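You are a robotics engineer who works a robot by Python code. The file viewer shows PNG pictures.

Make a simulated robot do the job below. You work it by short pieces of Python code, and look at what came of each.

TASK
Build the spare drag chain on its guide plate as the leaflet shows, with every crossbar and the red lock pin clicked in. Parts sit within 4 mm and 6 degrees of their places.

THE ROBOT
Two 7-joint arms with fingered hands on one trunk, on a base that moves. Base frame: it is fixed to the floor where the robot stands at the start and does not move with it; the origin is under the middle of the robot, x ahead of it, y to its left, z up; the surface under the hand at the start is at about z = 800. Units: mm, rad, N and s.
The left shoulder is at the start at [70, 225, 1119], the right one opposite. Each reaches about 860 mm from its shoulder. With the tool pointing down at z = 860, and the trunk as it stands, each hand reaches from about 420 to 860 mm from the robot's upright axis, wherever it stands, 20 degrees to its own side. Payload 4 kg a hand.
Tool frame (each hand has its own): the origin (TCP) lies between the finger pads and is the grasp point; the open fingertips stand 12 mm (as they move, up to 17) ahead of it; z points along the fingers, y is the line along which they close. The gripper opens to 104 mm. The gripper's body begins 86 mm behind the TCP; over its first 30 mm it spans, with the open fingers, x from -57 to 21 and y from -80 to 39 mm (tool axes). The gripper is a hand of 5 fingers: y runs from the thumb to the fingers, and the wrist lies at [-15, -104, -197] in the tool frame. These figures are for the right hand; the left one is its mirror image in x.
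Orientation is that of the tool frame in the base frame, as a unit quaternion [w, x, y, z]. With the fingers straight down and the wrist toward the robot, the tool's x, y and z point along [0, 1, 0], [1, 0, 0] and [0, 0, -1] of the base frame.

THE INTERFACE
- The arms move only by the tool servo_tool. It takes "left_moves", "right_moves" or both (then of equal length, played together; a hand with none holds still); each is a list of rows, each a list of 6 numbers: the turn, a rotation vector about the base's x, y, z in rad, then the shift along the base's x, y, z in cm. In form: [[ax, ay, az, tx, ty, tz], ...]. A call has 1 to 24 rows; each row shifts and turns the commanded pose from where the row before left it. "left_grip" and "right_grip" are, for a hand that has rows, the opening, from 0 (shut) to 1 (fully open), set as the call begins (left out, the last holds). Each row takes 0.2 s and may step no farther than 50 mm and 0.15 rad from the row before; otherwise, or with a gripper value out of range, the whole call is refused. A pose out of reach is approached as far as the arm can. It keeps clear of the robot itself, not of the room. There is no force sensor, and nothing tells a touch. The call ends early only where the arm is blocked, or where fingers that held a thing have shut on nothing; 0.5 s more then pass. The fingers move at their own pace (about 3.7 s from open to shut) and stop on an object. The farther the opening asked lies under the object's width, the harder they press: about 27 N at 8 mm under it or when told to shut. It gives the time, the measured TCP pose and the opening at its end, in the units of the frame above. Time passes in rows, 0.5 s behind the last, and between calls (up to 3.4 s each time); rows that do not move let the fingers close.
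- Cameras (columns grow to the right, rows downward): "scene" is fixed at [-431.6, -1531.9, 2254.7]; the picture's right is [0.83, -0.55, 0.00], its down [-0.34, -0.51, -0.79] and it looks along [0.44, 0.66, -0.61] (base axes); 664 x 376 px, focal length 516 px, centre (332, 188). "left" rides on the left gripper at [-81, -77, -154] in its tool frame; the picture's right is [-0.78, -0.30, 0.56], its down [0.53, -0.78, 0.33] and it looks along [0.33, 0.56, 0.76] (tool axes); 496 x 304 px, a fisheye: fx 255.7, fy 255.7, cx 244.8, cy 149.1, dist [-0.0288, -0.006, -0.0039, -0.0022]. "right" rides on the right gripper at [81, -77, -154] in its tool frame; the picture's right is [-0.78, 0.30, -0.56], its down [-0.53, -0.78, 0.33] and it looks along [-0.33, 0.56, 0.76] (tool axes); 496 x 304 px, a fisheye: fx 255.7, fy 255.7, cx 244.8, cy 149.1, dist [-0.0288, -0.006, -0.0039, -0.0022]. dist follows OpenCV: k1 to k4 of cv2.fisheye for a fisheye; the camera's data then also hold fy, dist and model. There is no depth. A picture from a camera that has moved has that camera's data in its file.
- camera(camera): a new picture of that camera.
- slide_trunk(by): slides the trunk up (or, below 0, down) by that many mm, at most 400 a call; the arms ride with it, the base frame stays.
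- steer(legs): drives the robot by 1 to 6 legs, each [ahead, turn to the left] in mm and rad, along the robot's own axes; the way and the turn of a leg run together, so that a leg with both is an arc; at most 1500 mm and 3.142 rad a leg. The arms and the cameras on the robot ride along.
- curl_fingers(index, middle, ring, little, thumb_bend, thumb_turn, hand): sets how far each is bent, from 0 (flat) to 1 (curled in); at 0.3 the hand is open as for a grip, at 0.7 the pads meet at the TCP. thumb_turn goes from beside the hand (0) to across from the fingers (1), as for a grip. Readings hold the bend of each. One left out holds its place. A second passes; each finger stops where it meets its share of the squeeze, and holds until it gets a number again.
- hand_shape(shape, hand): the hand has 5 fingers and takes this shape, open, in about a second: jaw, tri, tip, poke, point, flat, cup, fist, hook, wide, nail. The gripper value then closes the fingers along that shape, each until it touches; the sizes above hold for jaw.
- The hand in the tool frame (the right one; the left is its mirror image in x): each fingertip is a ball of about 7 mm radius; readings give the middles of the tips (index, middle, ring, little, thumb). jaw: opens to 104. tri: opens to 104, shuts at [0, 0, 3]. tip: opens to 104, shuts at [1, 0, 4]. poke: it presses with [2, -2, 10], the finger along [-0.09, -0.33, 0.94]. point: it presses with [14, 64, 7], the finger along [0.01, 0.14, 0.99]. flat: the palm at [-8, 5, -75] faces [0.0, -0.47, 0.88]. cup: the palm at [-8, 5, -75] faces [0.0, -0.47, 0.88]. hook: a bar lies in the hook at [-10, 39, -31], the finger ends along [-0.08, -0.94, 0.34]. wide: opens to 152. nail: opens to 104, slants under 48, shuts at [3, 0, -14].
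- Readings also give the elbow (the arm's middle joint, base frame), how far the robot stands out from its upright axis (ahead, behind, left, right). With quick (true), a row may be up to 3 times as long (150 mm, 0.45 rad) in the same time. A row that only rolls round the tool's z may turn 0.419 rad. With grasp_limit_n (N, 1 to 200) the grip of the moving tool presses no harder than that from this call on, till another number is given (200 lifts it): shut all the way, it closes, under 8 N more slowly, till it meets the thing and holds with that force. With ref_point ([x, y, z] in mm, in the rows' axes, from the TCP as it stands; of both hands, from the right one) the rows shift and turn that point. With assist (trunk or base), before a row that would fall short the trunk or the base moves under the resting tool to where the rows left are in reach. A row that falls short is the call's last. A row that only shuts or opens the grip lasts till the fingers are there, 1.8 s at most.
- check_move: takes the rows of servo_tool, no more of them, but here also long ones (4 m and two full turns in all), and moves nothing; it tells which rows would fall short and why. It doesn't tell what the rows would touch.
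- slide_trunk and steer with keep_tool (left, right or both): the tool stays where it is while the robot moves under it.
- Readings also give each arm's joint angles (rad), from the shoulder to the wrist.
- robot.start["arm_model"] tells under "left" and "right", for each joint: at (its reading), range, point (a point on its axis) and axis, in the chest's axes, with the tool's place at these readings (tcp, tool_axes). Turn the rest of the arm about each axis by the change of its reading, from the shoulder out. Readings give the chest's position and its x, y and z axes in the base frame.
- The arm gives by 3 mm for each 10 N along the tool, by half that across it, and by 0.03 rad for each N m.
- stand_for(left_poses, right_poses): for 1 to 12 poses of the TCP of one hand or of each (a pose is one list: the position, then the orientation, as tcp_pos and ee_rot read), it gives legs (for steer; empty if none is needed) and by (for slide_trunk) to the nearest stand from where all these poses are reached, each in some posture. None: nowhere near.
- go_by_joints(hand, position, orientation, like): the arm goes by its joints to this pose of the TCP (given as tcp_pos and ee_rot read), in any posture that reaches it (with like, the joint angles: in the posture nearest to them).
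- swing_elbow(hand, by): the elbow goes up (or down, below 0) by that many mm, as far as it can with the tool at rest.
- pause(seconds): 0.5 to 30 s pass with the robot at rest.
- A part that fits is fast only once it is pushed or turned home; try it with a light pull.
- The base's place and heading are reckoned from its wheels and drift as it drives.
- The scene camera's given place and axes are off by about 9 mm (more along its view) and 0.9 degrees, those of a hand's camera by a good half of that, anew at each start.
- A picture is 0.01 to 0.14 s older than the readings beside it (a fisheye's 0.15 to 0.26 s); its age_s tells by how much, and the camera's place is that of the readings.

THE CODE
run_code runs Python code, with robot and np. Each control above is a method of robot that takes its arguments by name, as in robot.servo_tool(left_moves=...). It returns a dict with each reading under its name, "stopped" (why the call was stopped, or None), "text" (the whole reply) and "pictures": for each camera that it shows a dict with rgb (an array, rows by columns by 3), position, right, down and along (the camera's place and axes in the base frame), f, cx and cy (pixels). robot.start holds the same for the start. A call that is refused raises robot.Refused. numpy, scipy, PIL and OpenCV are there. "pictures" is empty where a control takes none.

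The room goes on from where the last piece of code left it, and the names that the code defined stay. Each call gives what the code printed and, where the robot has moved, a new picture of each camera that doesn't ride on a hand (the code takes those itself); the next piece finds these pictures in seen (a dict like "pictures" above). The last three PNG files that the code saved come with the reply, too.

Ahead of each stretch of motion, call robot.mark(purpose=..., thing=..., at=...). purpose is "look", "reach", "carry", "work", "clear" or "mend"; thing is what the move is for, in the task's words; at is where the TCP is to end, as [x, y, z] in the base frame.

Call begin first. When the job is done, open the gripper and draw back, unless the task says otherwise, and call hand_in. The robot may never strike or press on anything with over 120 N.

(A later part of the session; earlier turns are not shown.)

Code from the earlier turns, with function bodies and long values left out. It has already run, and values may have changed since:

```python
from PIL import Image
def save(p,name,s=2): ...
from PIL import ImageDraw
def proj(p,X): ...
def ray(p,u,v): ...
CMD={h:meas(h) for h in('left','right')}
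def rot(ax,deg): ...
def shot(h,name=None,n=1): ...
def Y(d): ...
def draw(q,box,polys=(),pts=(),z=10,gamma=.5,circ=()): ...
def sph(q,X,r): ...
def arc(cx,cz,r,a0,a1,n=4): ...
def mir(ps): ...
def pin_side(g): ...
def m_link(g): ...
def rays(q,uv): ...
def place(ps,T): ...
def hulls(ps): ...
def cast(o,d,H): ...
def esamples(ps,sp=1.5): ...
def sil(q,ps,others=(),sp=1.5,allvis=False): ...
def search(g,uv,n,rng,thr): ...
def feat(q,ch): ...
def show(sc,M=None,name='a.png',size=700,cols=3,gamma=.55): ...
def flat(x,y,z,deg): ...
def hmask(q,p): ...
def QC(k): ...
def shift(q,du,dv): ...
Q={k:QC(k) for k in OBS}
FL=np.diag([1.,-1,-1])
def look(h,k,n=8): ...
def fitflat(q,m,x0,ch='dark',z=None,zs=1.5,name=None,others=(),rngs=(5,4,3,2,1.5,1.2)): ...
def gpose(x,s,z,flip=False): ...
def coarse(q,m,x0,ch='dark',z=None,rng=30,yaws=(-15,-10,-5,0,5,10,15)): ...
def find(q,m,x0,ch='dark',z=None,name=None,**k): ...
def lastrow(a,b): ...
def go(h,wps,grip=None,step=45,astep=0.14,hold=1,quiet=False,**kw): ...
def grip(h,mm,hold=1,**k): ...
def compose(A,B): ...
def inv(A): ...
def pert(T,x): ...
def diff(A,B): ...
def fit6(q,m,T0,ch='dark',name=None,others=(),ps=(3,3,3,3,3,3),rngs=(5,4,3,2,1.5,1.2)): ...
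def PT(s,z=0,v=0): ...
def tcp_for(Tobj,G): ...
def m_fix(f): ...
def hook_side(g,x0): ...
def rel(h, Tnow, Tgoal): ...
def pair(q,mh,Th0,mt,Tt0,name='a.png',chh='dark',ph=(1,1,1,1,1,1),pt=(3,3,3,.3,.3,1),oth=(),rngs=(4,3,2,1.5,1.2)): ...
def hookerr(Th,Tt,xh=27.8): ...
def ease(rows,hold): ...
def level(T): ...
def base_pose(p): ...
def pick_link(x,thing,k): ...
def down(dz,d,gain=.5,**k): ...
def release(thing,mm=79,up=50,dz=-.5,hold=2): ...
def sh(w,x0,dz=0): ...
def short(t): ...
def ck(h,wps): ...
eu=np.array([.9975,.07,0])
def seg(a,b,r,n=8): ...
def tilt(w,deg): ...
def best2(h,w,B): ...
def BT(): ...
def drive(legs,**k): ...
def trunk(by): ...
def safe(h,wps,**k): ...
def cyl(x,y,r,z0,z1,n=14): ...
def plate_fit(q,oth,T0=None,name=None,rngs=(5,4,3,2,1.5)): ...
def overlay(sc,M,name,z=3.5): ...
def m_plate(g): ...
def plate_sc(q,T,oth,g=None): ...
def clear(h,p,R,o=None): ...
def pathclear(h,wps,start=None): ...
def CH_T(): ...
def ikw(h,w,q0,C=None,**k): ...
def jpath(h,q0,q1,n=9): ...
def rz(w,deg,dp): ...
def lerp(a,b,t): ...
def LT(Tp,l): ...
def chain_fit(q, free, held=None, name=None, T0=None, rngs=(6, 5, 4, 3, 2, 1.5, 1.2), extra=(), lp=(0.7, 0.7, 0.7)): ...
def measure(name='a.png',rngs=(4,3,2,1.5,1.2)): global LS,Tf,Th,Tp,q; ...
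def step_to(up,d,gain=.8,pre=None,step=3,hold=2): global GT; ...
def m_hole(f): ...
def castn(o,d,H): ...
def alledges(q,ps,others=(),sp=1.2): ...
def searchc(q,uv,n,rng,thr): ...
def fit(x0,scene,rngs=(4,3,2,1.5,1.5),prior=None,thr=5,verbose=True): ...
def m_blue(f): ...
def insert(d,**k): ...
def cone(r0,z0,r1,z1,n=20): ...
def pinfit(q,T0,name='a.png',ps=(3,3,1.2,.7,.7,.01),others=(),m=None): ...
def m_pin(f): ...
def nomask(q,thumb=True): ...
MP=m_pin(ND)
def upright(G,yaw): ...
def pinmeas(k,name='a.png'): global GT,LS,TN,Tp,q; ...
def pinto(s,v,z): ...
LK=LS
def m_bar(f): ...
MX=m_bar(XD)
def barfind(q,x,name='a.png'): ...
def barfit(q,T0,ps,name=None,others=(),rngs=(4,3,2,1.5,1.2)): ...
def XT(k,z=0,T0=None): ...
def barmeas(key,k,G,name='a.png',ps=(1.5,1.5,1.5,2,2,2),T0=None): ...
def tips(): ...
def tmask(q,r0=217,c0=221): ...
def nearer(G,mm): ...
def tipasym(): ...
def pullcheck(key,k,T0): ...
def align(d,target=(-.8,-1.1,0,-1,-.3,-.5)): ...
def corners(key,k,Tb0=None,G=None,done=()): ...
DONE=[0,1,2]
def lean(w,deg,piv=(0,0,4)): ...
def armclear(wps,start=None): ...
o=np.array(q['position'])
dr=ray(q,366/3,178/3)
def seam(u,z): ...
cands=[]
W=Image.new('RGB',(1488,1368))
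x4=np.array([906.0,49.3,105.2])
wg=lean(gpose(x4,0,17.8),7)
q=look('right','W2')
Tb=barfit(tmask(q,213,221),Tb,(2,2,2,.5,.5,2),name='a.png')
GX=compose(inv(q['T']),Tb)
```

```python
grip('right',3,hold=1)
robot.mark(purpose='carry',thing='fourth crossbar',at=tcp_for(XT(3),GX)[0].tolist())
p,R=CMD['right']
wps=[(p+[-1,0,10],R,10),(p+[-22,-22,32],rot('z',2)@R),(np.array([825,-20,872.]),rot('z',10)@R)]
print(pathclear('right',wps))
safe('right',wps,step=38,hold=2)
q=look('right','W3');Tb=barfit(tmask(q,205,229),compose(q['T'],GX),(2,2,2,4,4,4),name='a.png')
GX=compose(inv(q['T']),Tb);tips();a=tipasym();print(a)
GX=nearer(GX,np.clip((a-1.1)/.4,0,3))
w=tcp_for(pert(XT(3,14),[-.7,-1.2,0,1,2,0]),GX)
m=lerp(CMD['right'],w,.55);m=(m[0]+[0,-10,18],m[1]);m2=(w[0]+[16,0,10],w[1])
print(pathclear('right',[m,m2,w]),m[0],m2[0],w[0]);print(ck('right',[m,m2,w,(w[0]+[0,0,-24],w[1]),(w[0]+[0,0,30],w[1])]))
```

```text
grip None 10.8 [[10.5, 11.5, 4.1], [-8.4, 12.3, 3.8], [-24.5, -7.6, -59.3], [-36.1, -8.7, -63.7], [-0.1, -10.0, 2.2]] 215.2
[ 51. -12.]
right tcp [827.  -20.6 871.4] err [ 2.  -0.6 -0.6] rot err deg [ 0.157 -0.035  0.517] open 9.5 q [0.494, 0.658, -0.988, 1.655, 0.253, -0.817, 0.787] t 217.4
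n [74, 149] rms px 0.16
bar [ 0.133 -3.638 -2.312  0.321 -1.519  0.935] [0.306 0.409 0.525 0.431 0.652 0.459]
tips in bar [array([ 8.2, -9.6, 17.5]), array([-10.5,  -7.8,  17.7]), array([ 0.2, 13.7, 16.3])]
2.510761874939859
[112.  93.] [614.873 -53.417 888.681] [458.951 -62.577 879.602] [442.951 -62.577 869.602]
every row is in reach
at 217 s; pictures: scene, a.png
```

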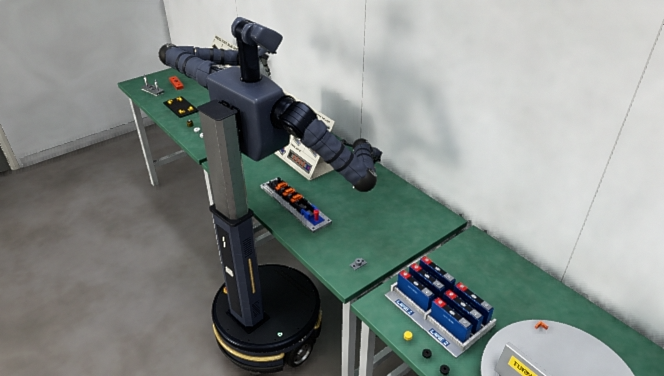

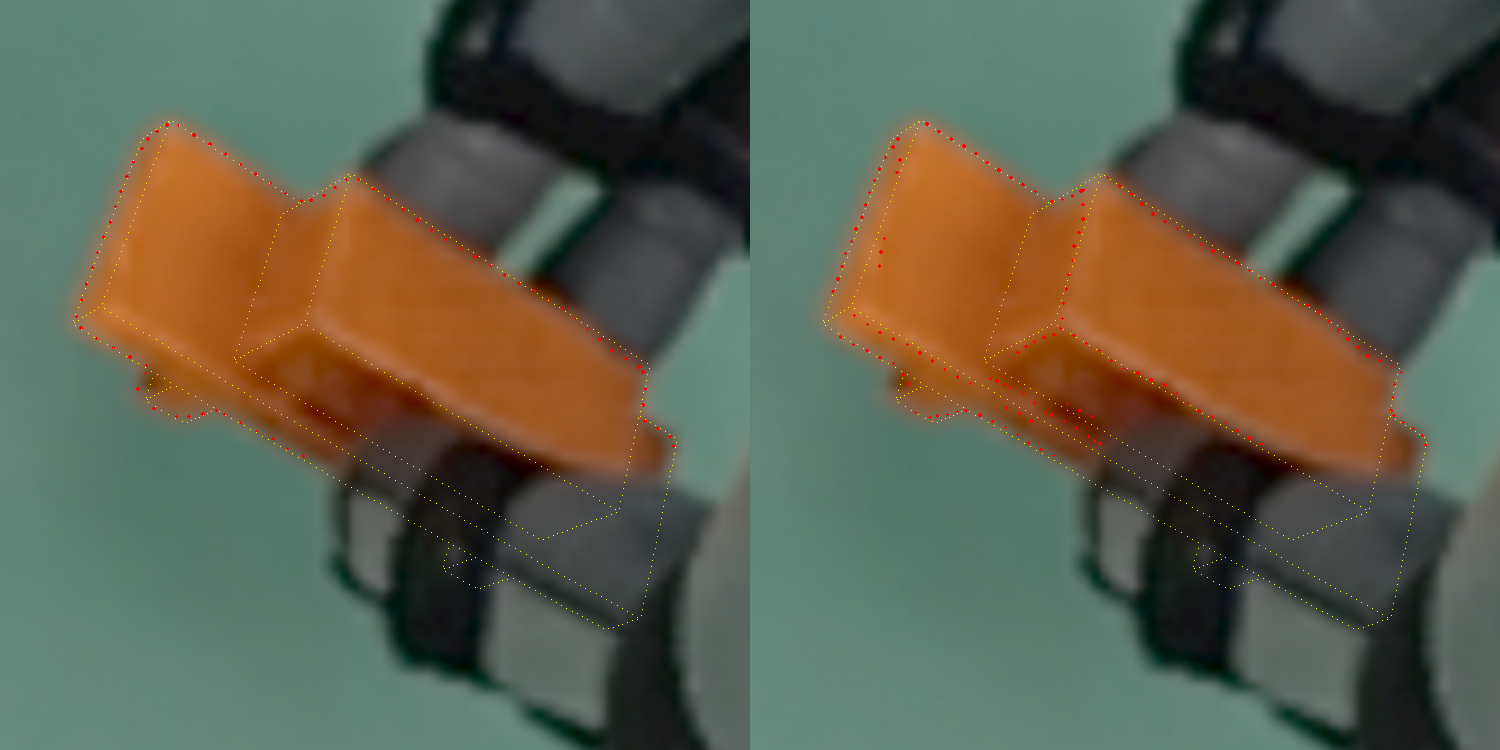

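```python
w=tcp_for(pert(XT(3,14),[-.7,-3.0,0,-6,2,0]),GX)
m=lerp(CMD['right'],w,.55);m=(m[0]+[0,-5,18],m[1]);m2=(w[0]+[16,0,10],w[1])
t=ck('right',[m,m2,w,(w[0]+[0,0,-14],w[1])]);print(t)
safe('right',[m,m2,w],hold=3)
q,Tp,Tg,Tb=barmeas('W4',3,GX,ps=(2,2,2,3,3,3))
GX=compose(inv(q['T']),Tb);tips();print(tipasym());corners('W4',3,G=GX,done=DONE)
```

```text
every row is in reach
right tcp [445.7 -64.5 868.8] err [ 2.721 -1.603 -0.385] rot err deg [0.362 0.265 0.374] open 9.6 q [0.295, 1.204, -1.595, 2.217, 0.195, -0.141, 0.07] t 220.4
n [68, 133] rms px 0.17
bar [-0.505 -0.956 -1.481 -2.795 -0.32   1.012] [0.333 0.472 0.517 0.641 0.722 0.464]
n [27, 19, 115, 75, 64, 50, 91, 390] rms px 0.18
plate [-0.75   0.034  1.566 -0.155  0.169  0.108] [0.214 0.224 0.167 0.096 0.041 0.047]
links [ 0.01 -0.03 -0.04  0.    0.01  0.07 -0.03  0.03 -0.04 -0.15  0.15  0.06  0.18  0.05  0.89] [0.21  0.196 0.086]
bar vs seat [-2.195 -4.578 11.277 -9.061  1.515  0.999]
tips in bar [array([  9. , -10.4,  16.3]), array([-8.5, -9.5, 17.1]), array([-0.2, 14. , 16.2])]
2.023257791888181
W4 [85.95  0.41  0.16] [-2.32 -5.1  10.88 -9.37  1.25  1.47]
   near [-2.23 -3.54 10.15] at z5 [-4.47 -7.77] at z0 [ -6.65 -11.88]
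   far  [-2.2  -4.86 11.46] at z5 [ -7.6  -10.28] at z0 [-11.79 -14.47]
at 220 s; pictures: scene, a.png
```

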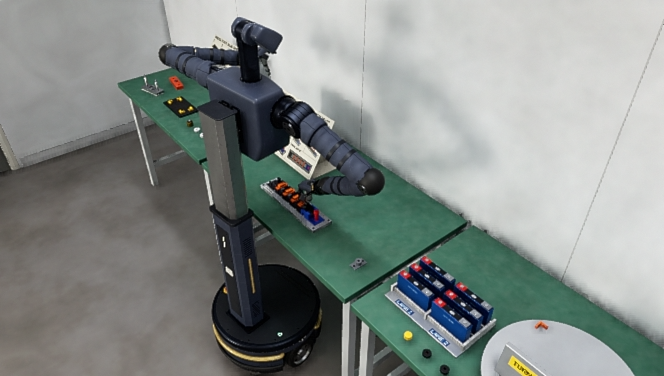

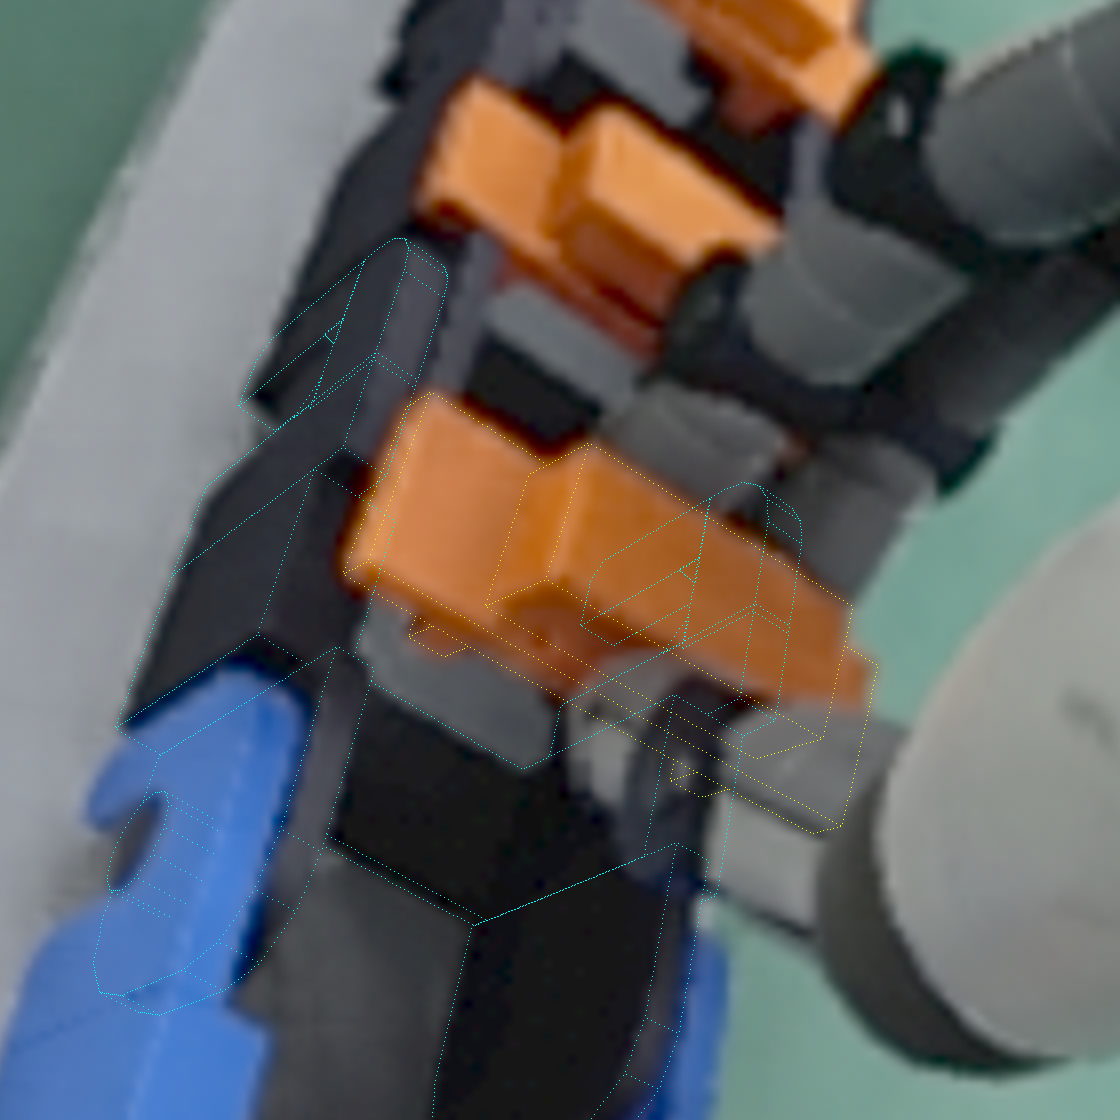

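```python
d=diff(Tg,Tb)
c=np.array([1.0,1.3,0,0,-1.2,-1.2])
w1=rel('right',Tb,pert(Tg,d+c+[0,0,-3.5,0,0,0]));w2=(w1[0]+[0,0,-5.3],w1[1])
safe('right',[w1,w2],step=4,hold=2)
q,Tp,Tg,Tb=barmeas('W5',3,GX,T0=Tp)
GX=compose(inv(q['T']),Tb);tips();print(tipasym());corners('W5',3,G=GX,done=DONE)
```

```text
right tcp [445.8 -65.2 859.7] err [ 3.445 -0.906 -0.641] rot err deg [ 0.449 -0.089  0.433] open 9.6 q [0.272, 1.192, -1.581, 2.183, 0.197, -0.119, 0.084] t 221.9
n [59, 120] rms px 0.18
bar [-0.022  0.1   -0.796 -3.415 -0.539 -0.06 ] [0.35  0.469 0.576 0.72  0.808 0.489]
n [27, 19, 114, 72, 63, 45, 48, 342] rms px 0.18
plate [ 0.139 -0.368 -0.206  0.17   0.177 -0.062] [0.239 0.223 0.195 0.101 0.043 0.047]
links [ 0.   -0.12 -0.03  0.03 -0.06  0.04  0.01  0.1  -0.03 -0.27  0.55  0.07 -0.09 -0.15  0.78] [0.229 0.19  0.089]
bar vs seat [ -1.219  -3.325   2.063 -12.669   0.044  -0.105]
tips in bar [array([ 7.6, -9.6, 15.5]), array([-9.5, -9.9, 18.3]), array([ 0.1, 13.2, 16.4])]
1.7360450783838228
W5 [85.61  1.03  0.14] [ -1.2   -3.75   1.94 -12.86  -0.25   0.05]
   near [-1.23 -2.48  1.92] at z5 [0.1 0. ] at z0 [-2.05 -4.04]
   far  [-1.23 -2.56  1.68] at z5 [1.49 0.11] at z0 [-2.6  -3.92]
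at 222 s; pictures: scene, a.png
```

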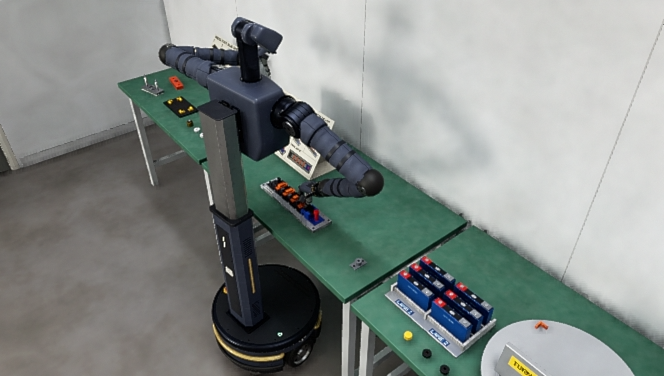

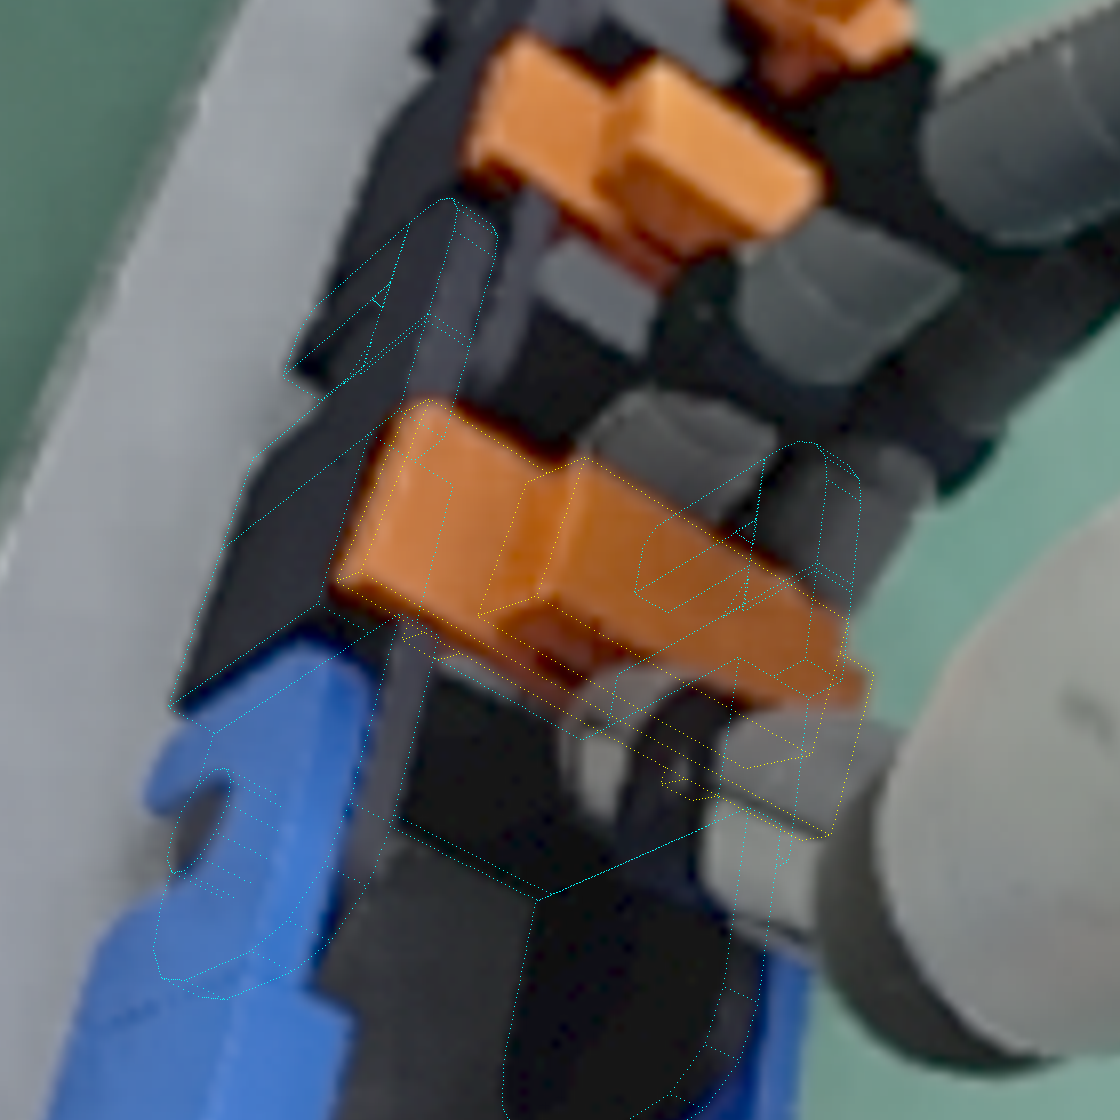

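```python
ws=[rel('right',Tb,pert(Tg,np.array(g))) for g in([-1.3,-1.65,2.1,-10,0,-.1],[-1.4,-1.3,0.9,-5,0,-.1],[-1.5,-1.35,-1.7,-1.5,0,-.1])]
safe('right',ws,step=2.6,hold=2)
q,Tp,Tg,Tb=barmeas('W6',3,GX,T0=Tp)
GX=compose(inv(q['T']),Tb);tips();print(tipasym());corners('W6',3,G=GX,done=DONE)
```

```text
right tcp [445.9 -63.1 857.4] err [ 3.367 -0.585 -0.101] rot err deg [ 0.226 -0.028  0.33 ] open 9.4 q [0.358, 1.121, -1.637, 2.271, 0.199, -0.469, 0.129] t 223.4
n [61, 128] rms px 0.16
bar [ 0.449  0.05   0.851 -0.293  0.739  0.027] [0.29  0.336 0.482 0.631 0.649 0.415]
n [27, 18, 123, 68, 81, 41, 54, 294] rms px 0.18
plate [ 0.662  0.326 -0.413 -0.302 -0.205  0.03 ] [0.218 0.196 0.189 0.101 0.041 0.042]
links [ 0.05 -0.02  0.03 -0.02  0.01  0.03  0.02  0.17 -0.   -0.54  0.12  0.14 -0.17 -0.4   0.47] [0.221 0.163 0.087]
bar vs seat [-1.102 -0.925 -0.461 -1.522  0.442 -0.226]
tips in bar [array([ 6.9, -9.7, 14.6]), array([-10.2, -10. ,  17.3]), array([-0.5, 13.1, 15.6])]
1.6055478319652066
W6 [85.46  0.41  0.22] [-0.96 -0.78 -0.26 -1.16  0.24 -0.32]
   near [-0.94 -0.82 -0.38] at z5 [1.05 1.97] at z0 [-0.8  -0.63]
   far  [-0.93 -0.51 -0.15] at z5 [2.73 2.15] at z0 [-0.83 -0.44]
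at 223 s; pictures: scene, a.png
```

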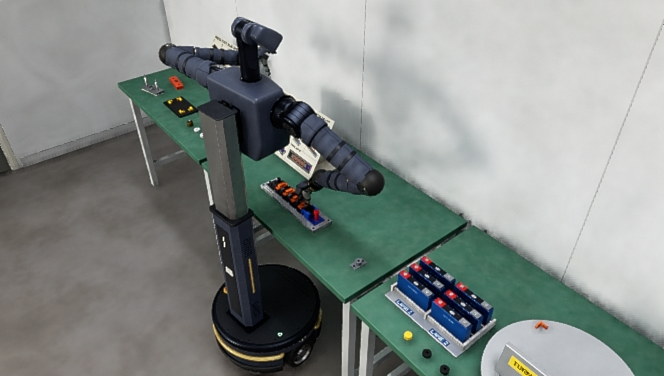

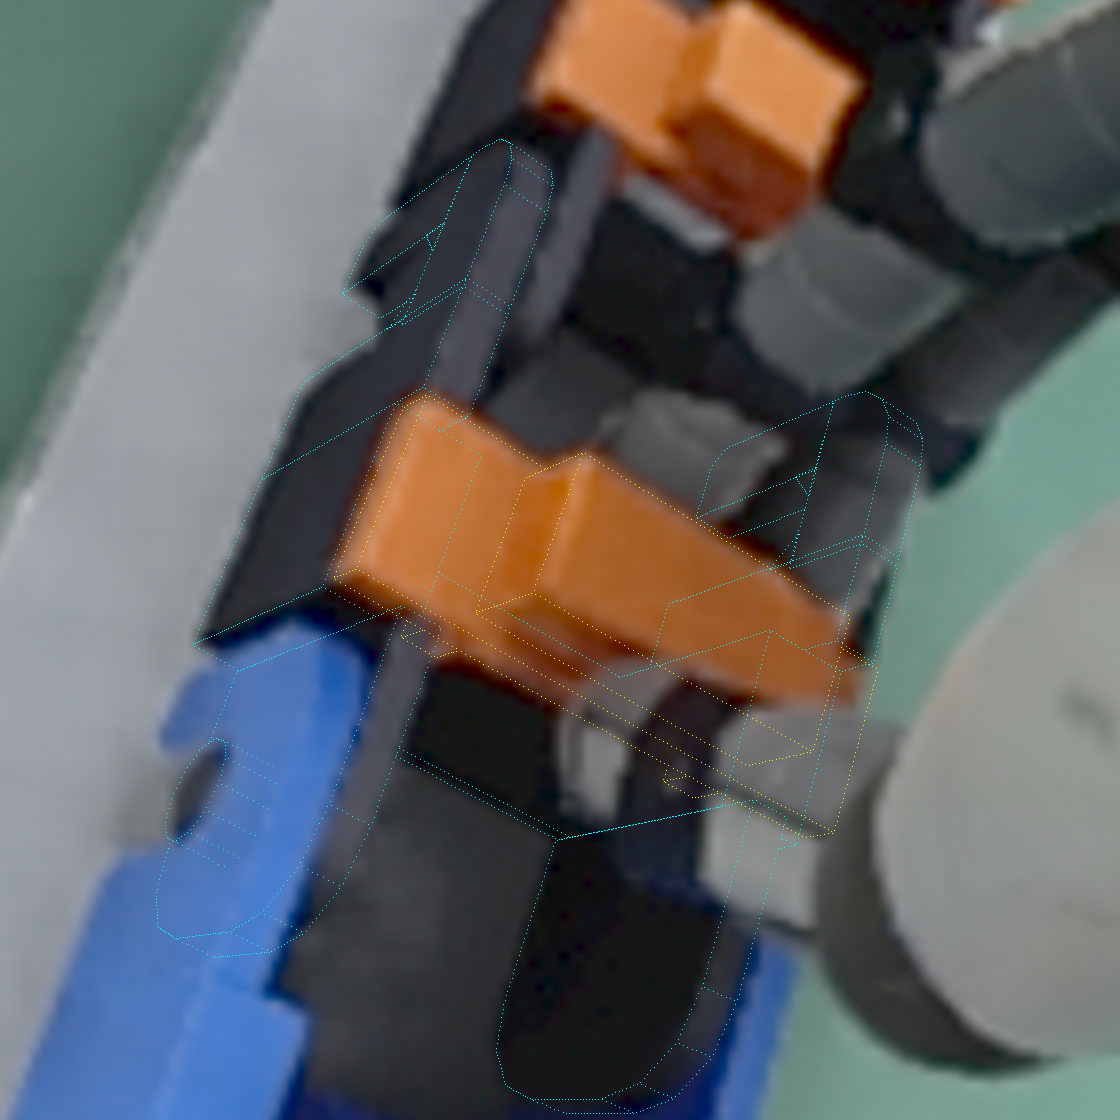

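```python
p,R=CMD['right'];P_in=(p.copy(),R.copy())
robot.mark(purpose='work',thing='fourth crossbar',at=(p+[0,0,-1]).tolist())
go('right',[(p+[0,0,-9.3],R)],step=3.2,hold=2)
q,Tp2,Tg,Tb=barmeas('W7',3,GX,T0=Tp,name='b.png');GX=compose(inv(q['T']),Tb);tips()
go('right',[(p+[0,0,1.5],R)],step=4,hold=2)
LK[3]=LK[3]+[-.5,.15,.15]
pullcheck('W8',3,Tp)
```

```text
right tcp [444.8 -62.2 856. ] err [2.267 0.315 7.799] rot err deg [ 0.574 -0.132  0.219] open 10.0 q [0.354, 1.117, -1.635, 2.264, 0.195, -0.463, 0.129] t 224.7
n [55, 125] rms px 0.17
bar [-0.78   0.96   0.256  1.211 -0.191 -0.076] [0.329 0.431 0.615 0.64  0.78  0.457]
n [27, 18, 125, 68, 84, 42, 71, 296] rms px 0.19
plate [-0.903 -0.057 -6.174  0.12   0.212 -0.062] [0.228 0.227 0.196 0.108 0.042 0.048]
links [ 0.03 -0.04  0.01  0.02 -0.01  0.07 -0.    0.14 -0.03 -0.51  0.1   0.09 -0.19 -0.47  0.37] [0.231 0.198 0.097]
bar vs seat [-1.435 -0.995 -1.444 -0.625  0.406 -0.218]
tips in bar [array([ 7.7, -9.9, 15.8]), array([-8.6, -9.7, 17.1]), array([ 0.3, 12.4, 15.1])]
right tcp [445.8 -63.4 859.8] err [ 3.267 -0.885  0.799] rot err deg [0.225 0.09  0.218] open 9.3 q [0.358, 1.122, -1.635, 2.276, 0.202, -0.473, 0.127] t 225.7
n [59, 130] rms px 0.15
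bar [ 0.924 -0.859 -0.88  -0.837  0.266 -0.038] [0.295 0.382 0.521 0.652 0.708 0.44 ]
n [26, 18, 123, 70, 82, 42, 55, 288] rms px 0.20
plate [-0.812  1.172  1.955  0.23   0.191 -0.133] [0.222 0.216 0.195 0.104 0.042 0.046]
links [ 0.01  0.02  0.04 -0.06 -0.02  0.06 -0.02  0.1  -0.04  0.2  -0.3   0.06 -0.29 -0.84  0.3 ] [0.226 0.183 0.093]
n [55] rms px 0.19
fit6 [ 0.003 -0.048  0.258  0.789  0.035 -0.056] [0.315 0.202 0.457 0.883 0.998 0.32 ]
bar vs link [-1.505 -1.443 -1.314 -1.379  1.498 -0.181]
at 226 s; pictures: scene, b.png, a.png
```

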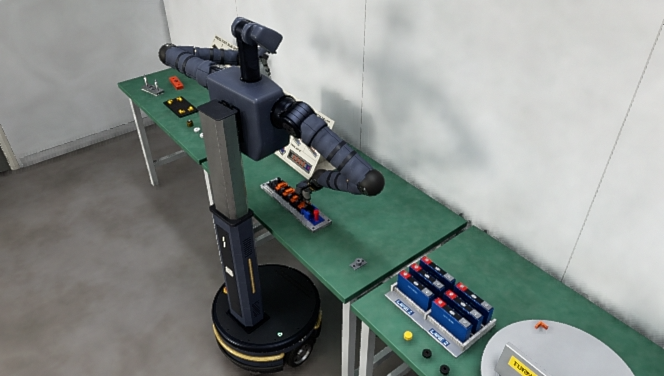

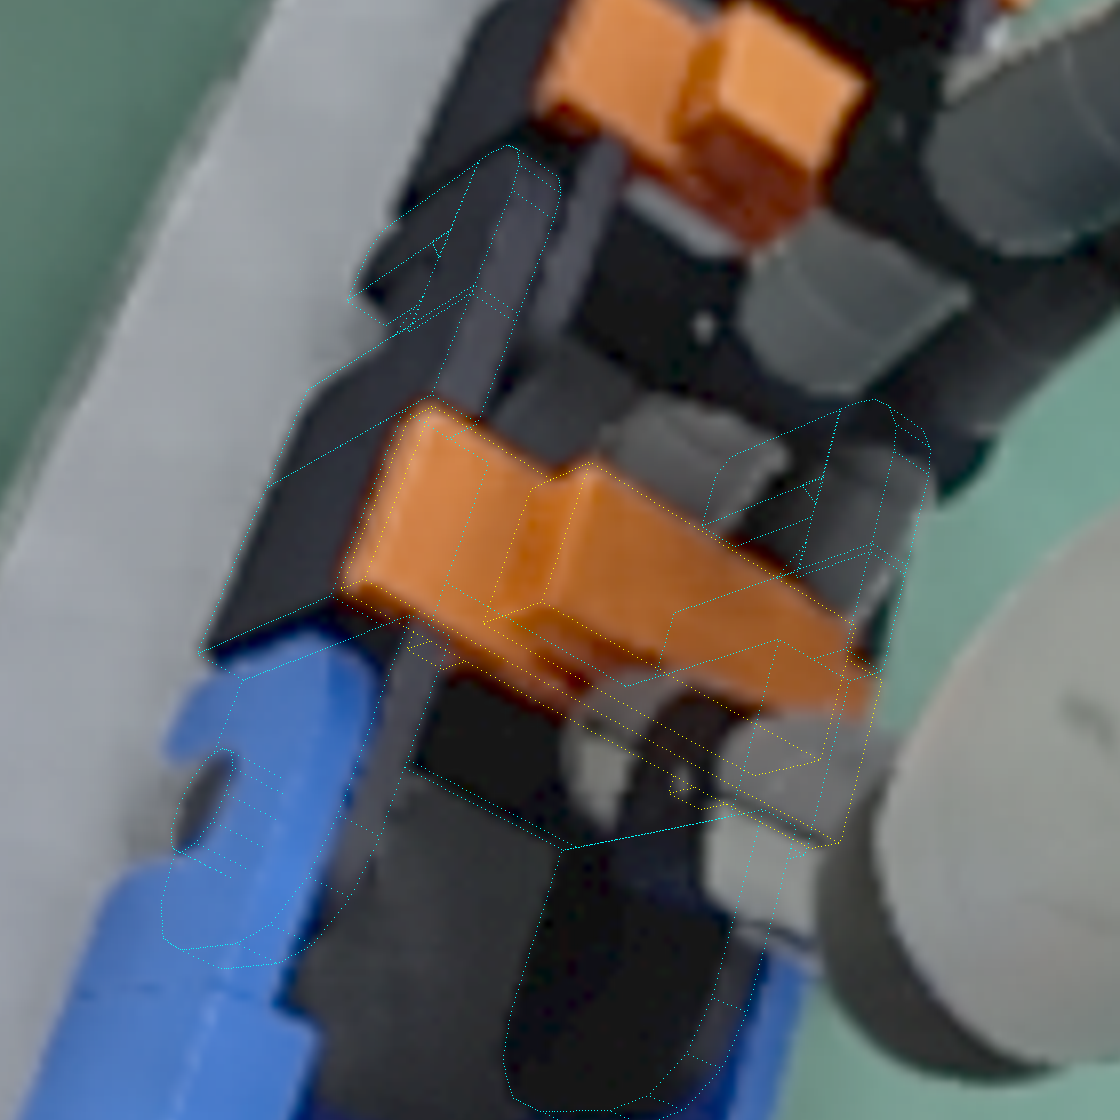

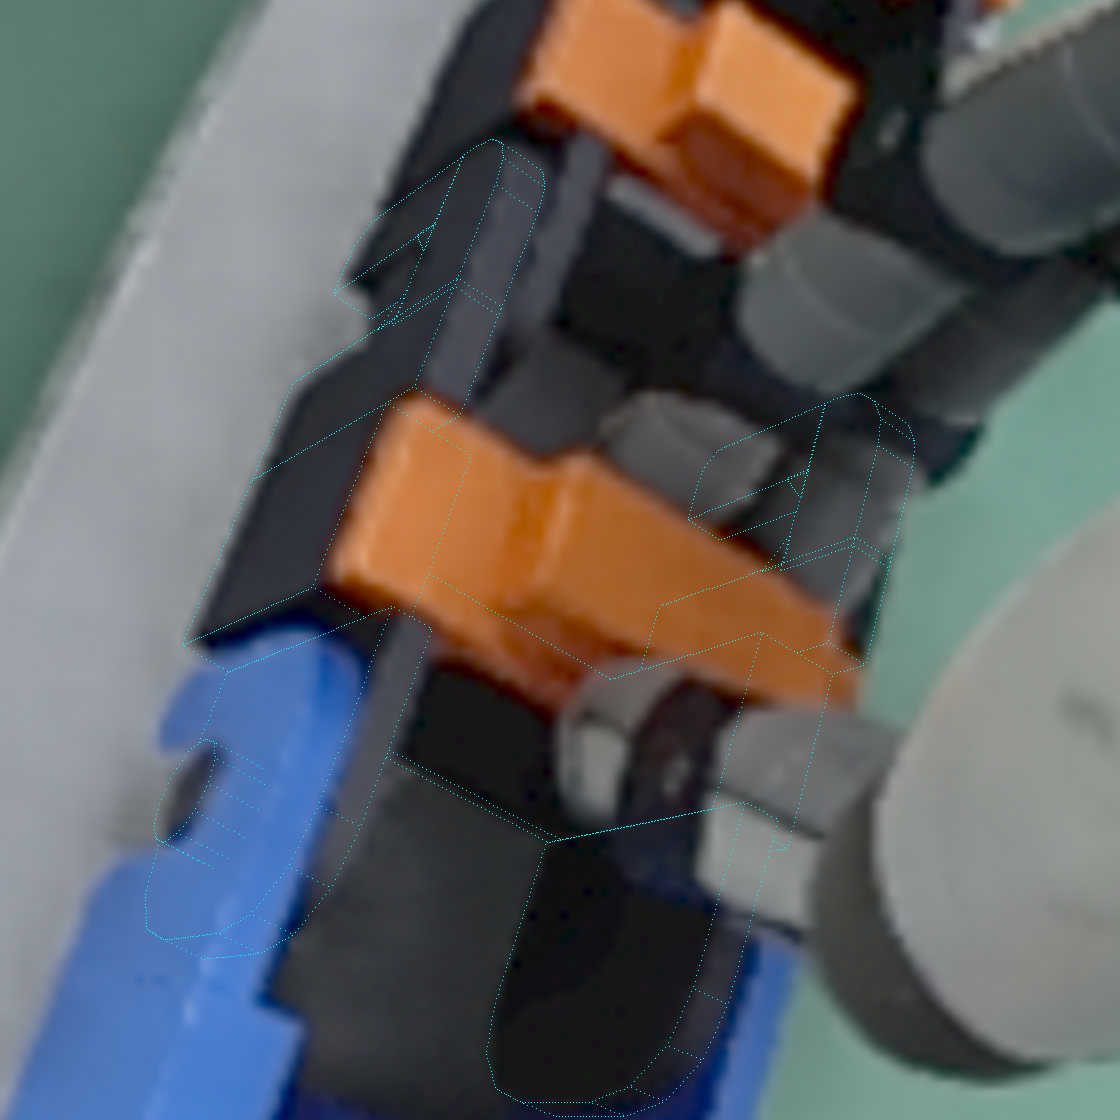

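```python
GX=compose(inv(Q['W8']['T']),barfit(nomask(Q['W8']),compose(Q['W8']['T'],GX),(1.5,1.5,1.5,2,2,2)))
go('right',[(P_in[0]+[0,0,3.3],P_in[1])],step=4,hold=2)
pullcheck('W9',3,pert(Tp,[-.8,1.1,2,0,.1,0]))
```

```text
n [59, 130] rms px 0.15
bar [ 0.924 -0.859 -0.88  -0.837  0.266 -0.038] [0.295 0.382 0.521 0.652 0.708 0.44 ]
right tcp [445.6 -64.4 859.9] err [ 3.067 -1.885 -0.901] rot err deg [0.221 0.202 0.336] open 9.9 q [0.36, 1.124, -1.635, 2.279, 0.206, -0.473, 0.124] t 226.5
n [60, 118] rms px 0.16
bar [-0.567 -0.065  0.097 -0.806  0.404 -0.873] [0.303 0.426 0.651 0.629 0.868 0.515]
n [27, 18, 123, 70, 81, 46, 45, 290] rms px 0.19
plate [ 0.119 -0.011  0.395  0.268  0.155 -0.145] [0.232 0.225 0.226 0.105 0.045 0.047]
links [ 0.01  0.    0.03 -0.13 -0.05  0.02 -0.01  0.1  -0.01  0.88 -1.23 -0.95 -0.48 -0.81  0.16] [0.229 0.187 0.097]
n [48] rms px 0.16
fit6 [ 0.306 -0.398  1.624  2.    -2.155 -0.34 ] [0.327 0.228 0.527 1.068 0.994 0.355]
bar vs link [-1.081 -1.67  -1.478 -0.085  3.122 -0.672]
at 227 s; pictures: scene, a.png
```

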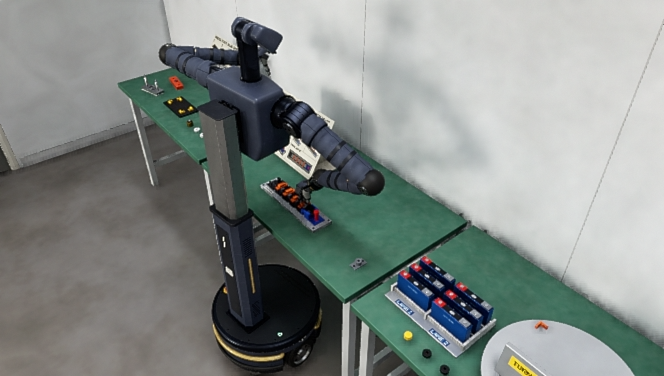

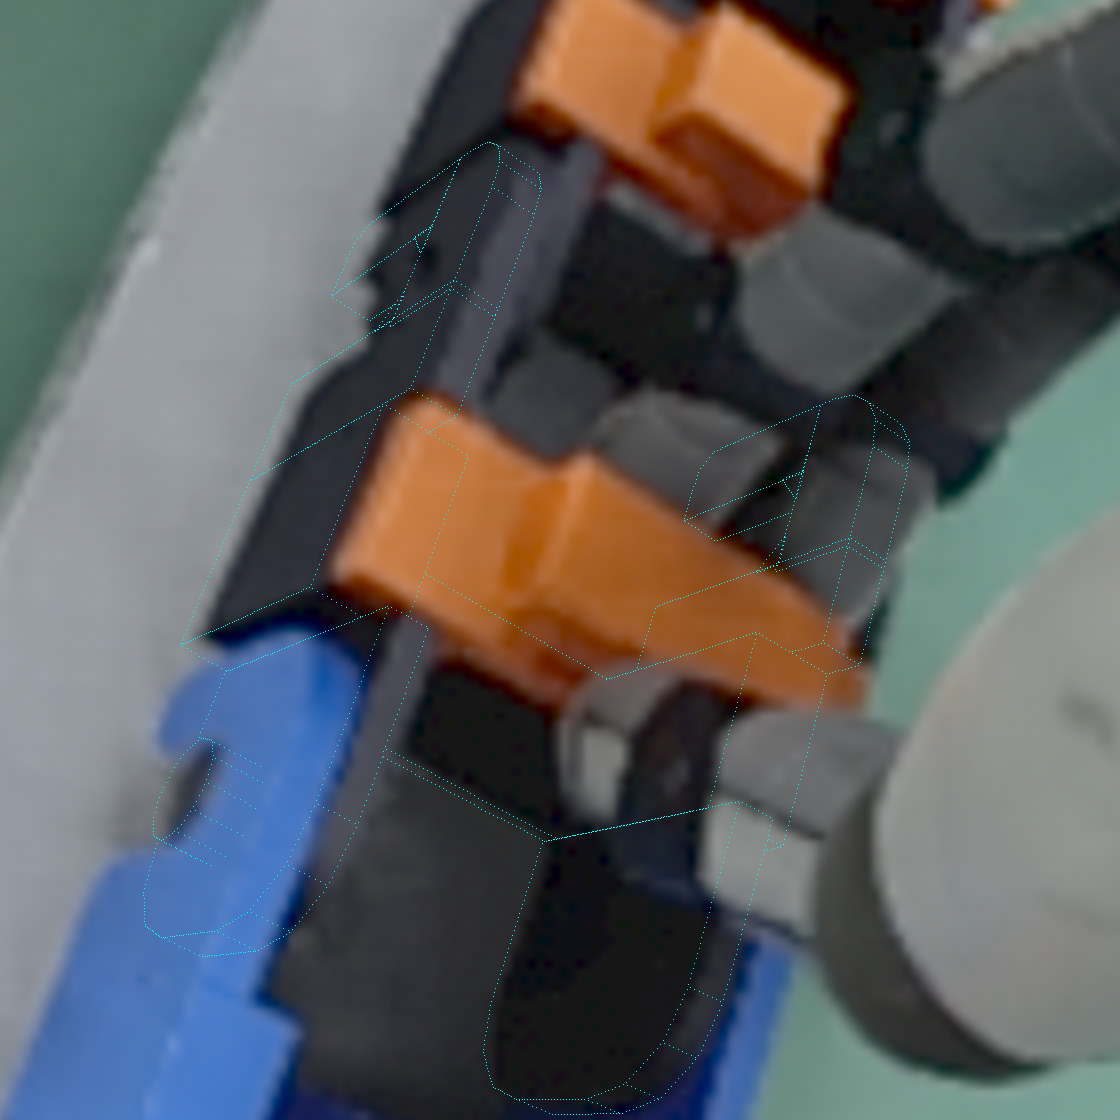

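```python
p,R=CMD['right']
go('right',[(P_in[0]+[0,0,-.8],R)],step=2.1,hold=1)
qq=Q['W9']
pts=np.array([PT(s,z,v)[0] for s,z,v in[(-25,0,0),(0,55,0),(86,40,0),(252,40,0),(320,0,0)]])
for P,yaw,ln in[((560,-90,900),130,5),((560,-110,910),140,10),((540,-140,920),120,5),((575,-90,900),150,15)]:
    w=lean((np.array(P,float),Y(yaw)),ln);D=compose(qq['T'],inv(w));print(P,yaw,proj(qq,D[0]+pts@D[1].T).round(0).tolist(),ck('right',[(p+[0,0,30],R),w]),clear('right',*w))
```

```text
right tcp [445.5 -63.5 857.5] err [ 2.967 -0.985  0.799] rot err deg [0.221 0.202 0.336] open 9.9 q [0.354, 1.121, -1.635, 2.269, 0.201, -0.466, 0.124] t 227.6
(560, -90, 900) 130 [[80.0, 135.0], [113.0, 96.0], [190.0, 89.0], [282.0, 77.0], [288.0, 87.0]] every row is in reach [174. 282.]
(560, -110, 910) 140 [[109.0, 130.0], [147.0, 97.0], [213.0, 106.0], [295.0, 109.0], [299.0, 121.0]] every row is in reach [198. 258.]
(540, -140, 920) 120 [[117.0, 160.0], [151.0, 125.0], [208.0, 103.0], [278.0, 73.0], [281.0, 78.0]] every row is in reach [231. 323.]
(575, -90, 900) 150 [[107.0, 110.0], [147.0, 78.0], [211.0, 103.0], [296.0, 125.0], [302.0, 142.0]] every row is in reach [175. 216.]
at 228 s; pictures: scene
```

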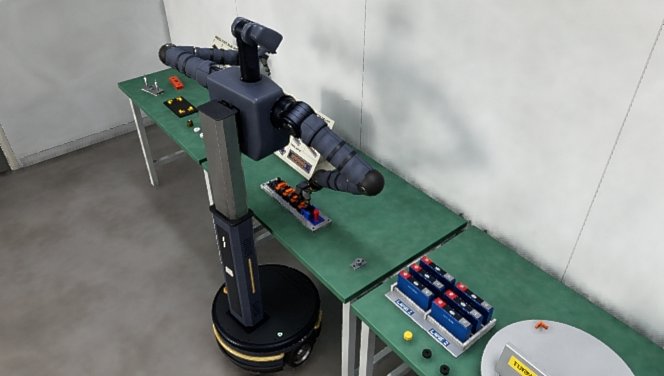

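```python
w=lean((np.array([575,-105,910.]),Y(130)),7)
robot.mark(purpose='clear',thing='fourth crossbar',at=w[0].tolist())
grip('right',32,hold=1)
p,R=CMD['right']
safe('right',[(p+[0,0,12],R,12),(p+[8,0,40],R),w],hold=3)
q=look('right','F1');save(q,'b.png',3)
DONE=[0,1,2,3]
ex=[(MX,compose(inv(PT(0)),XT(j))) for j in DONE]
Tp,ls,_=chain_fit(q,[0,1,2,3,4],extra=ex,name='a.png');print(ls)
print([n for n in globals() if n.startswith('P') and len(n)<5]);print([ (m_.min(0),m_.max(0)) for m_ in MP])
```

```text
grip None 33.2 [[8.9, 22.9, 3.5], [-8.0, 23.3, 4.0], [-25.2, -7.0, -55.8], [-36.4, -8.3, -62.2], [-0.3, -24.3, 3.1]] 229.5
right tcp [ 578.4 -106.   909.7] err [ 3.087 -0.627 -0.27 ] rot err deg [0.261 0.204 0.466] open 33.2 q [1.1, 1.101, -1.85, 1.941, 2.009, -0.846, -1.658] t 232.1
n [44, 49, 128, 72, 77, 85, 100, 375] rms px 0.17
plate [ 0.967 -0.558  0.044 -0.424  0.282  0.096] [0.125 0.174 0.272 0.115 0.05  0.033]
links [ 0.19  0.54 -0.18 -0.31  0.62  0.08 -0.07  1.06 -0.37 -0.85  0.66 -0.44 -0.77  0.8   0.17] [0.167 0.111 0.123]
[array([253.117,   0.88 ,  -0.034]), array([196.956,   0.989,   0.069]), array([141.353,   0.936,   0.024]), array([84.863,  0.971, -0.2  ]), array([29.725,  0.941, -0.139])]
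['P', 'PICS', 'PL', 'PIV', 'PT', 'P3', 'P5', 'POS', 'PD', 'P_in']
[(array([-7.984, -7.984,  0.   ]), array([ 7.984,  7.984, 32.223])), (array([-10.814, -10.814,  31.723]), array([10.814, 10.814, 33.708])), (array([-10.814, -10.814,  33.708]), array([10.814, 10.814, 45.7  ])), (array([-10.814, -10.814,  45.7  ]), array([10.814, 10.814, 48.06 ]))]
at 232 s; pictures: scene, b.png, a.png
```

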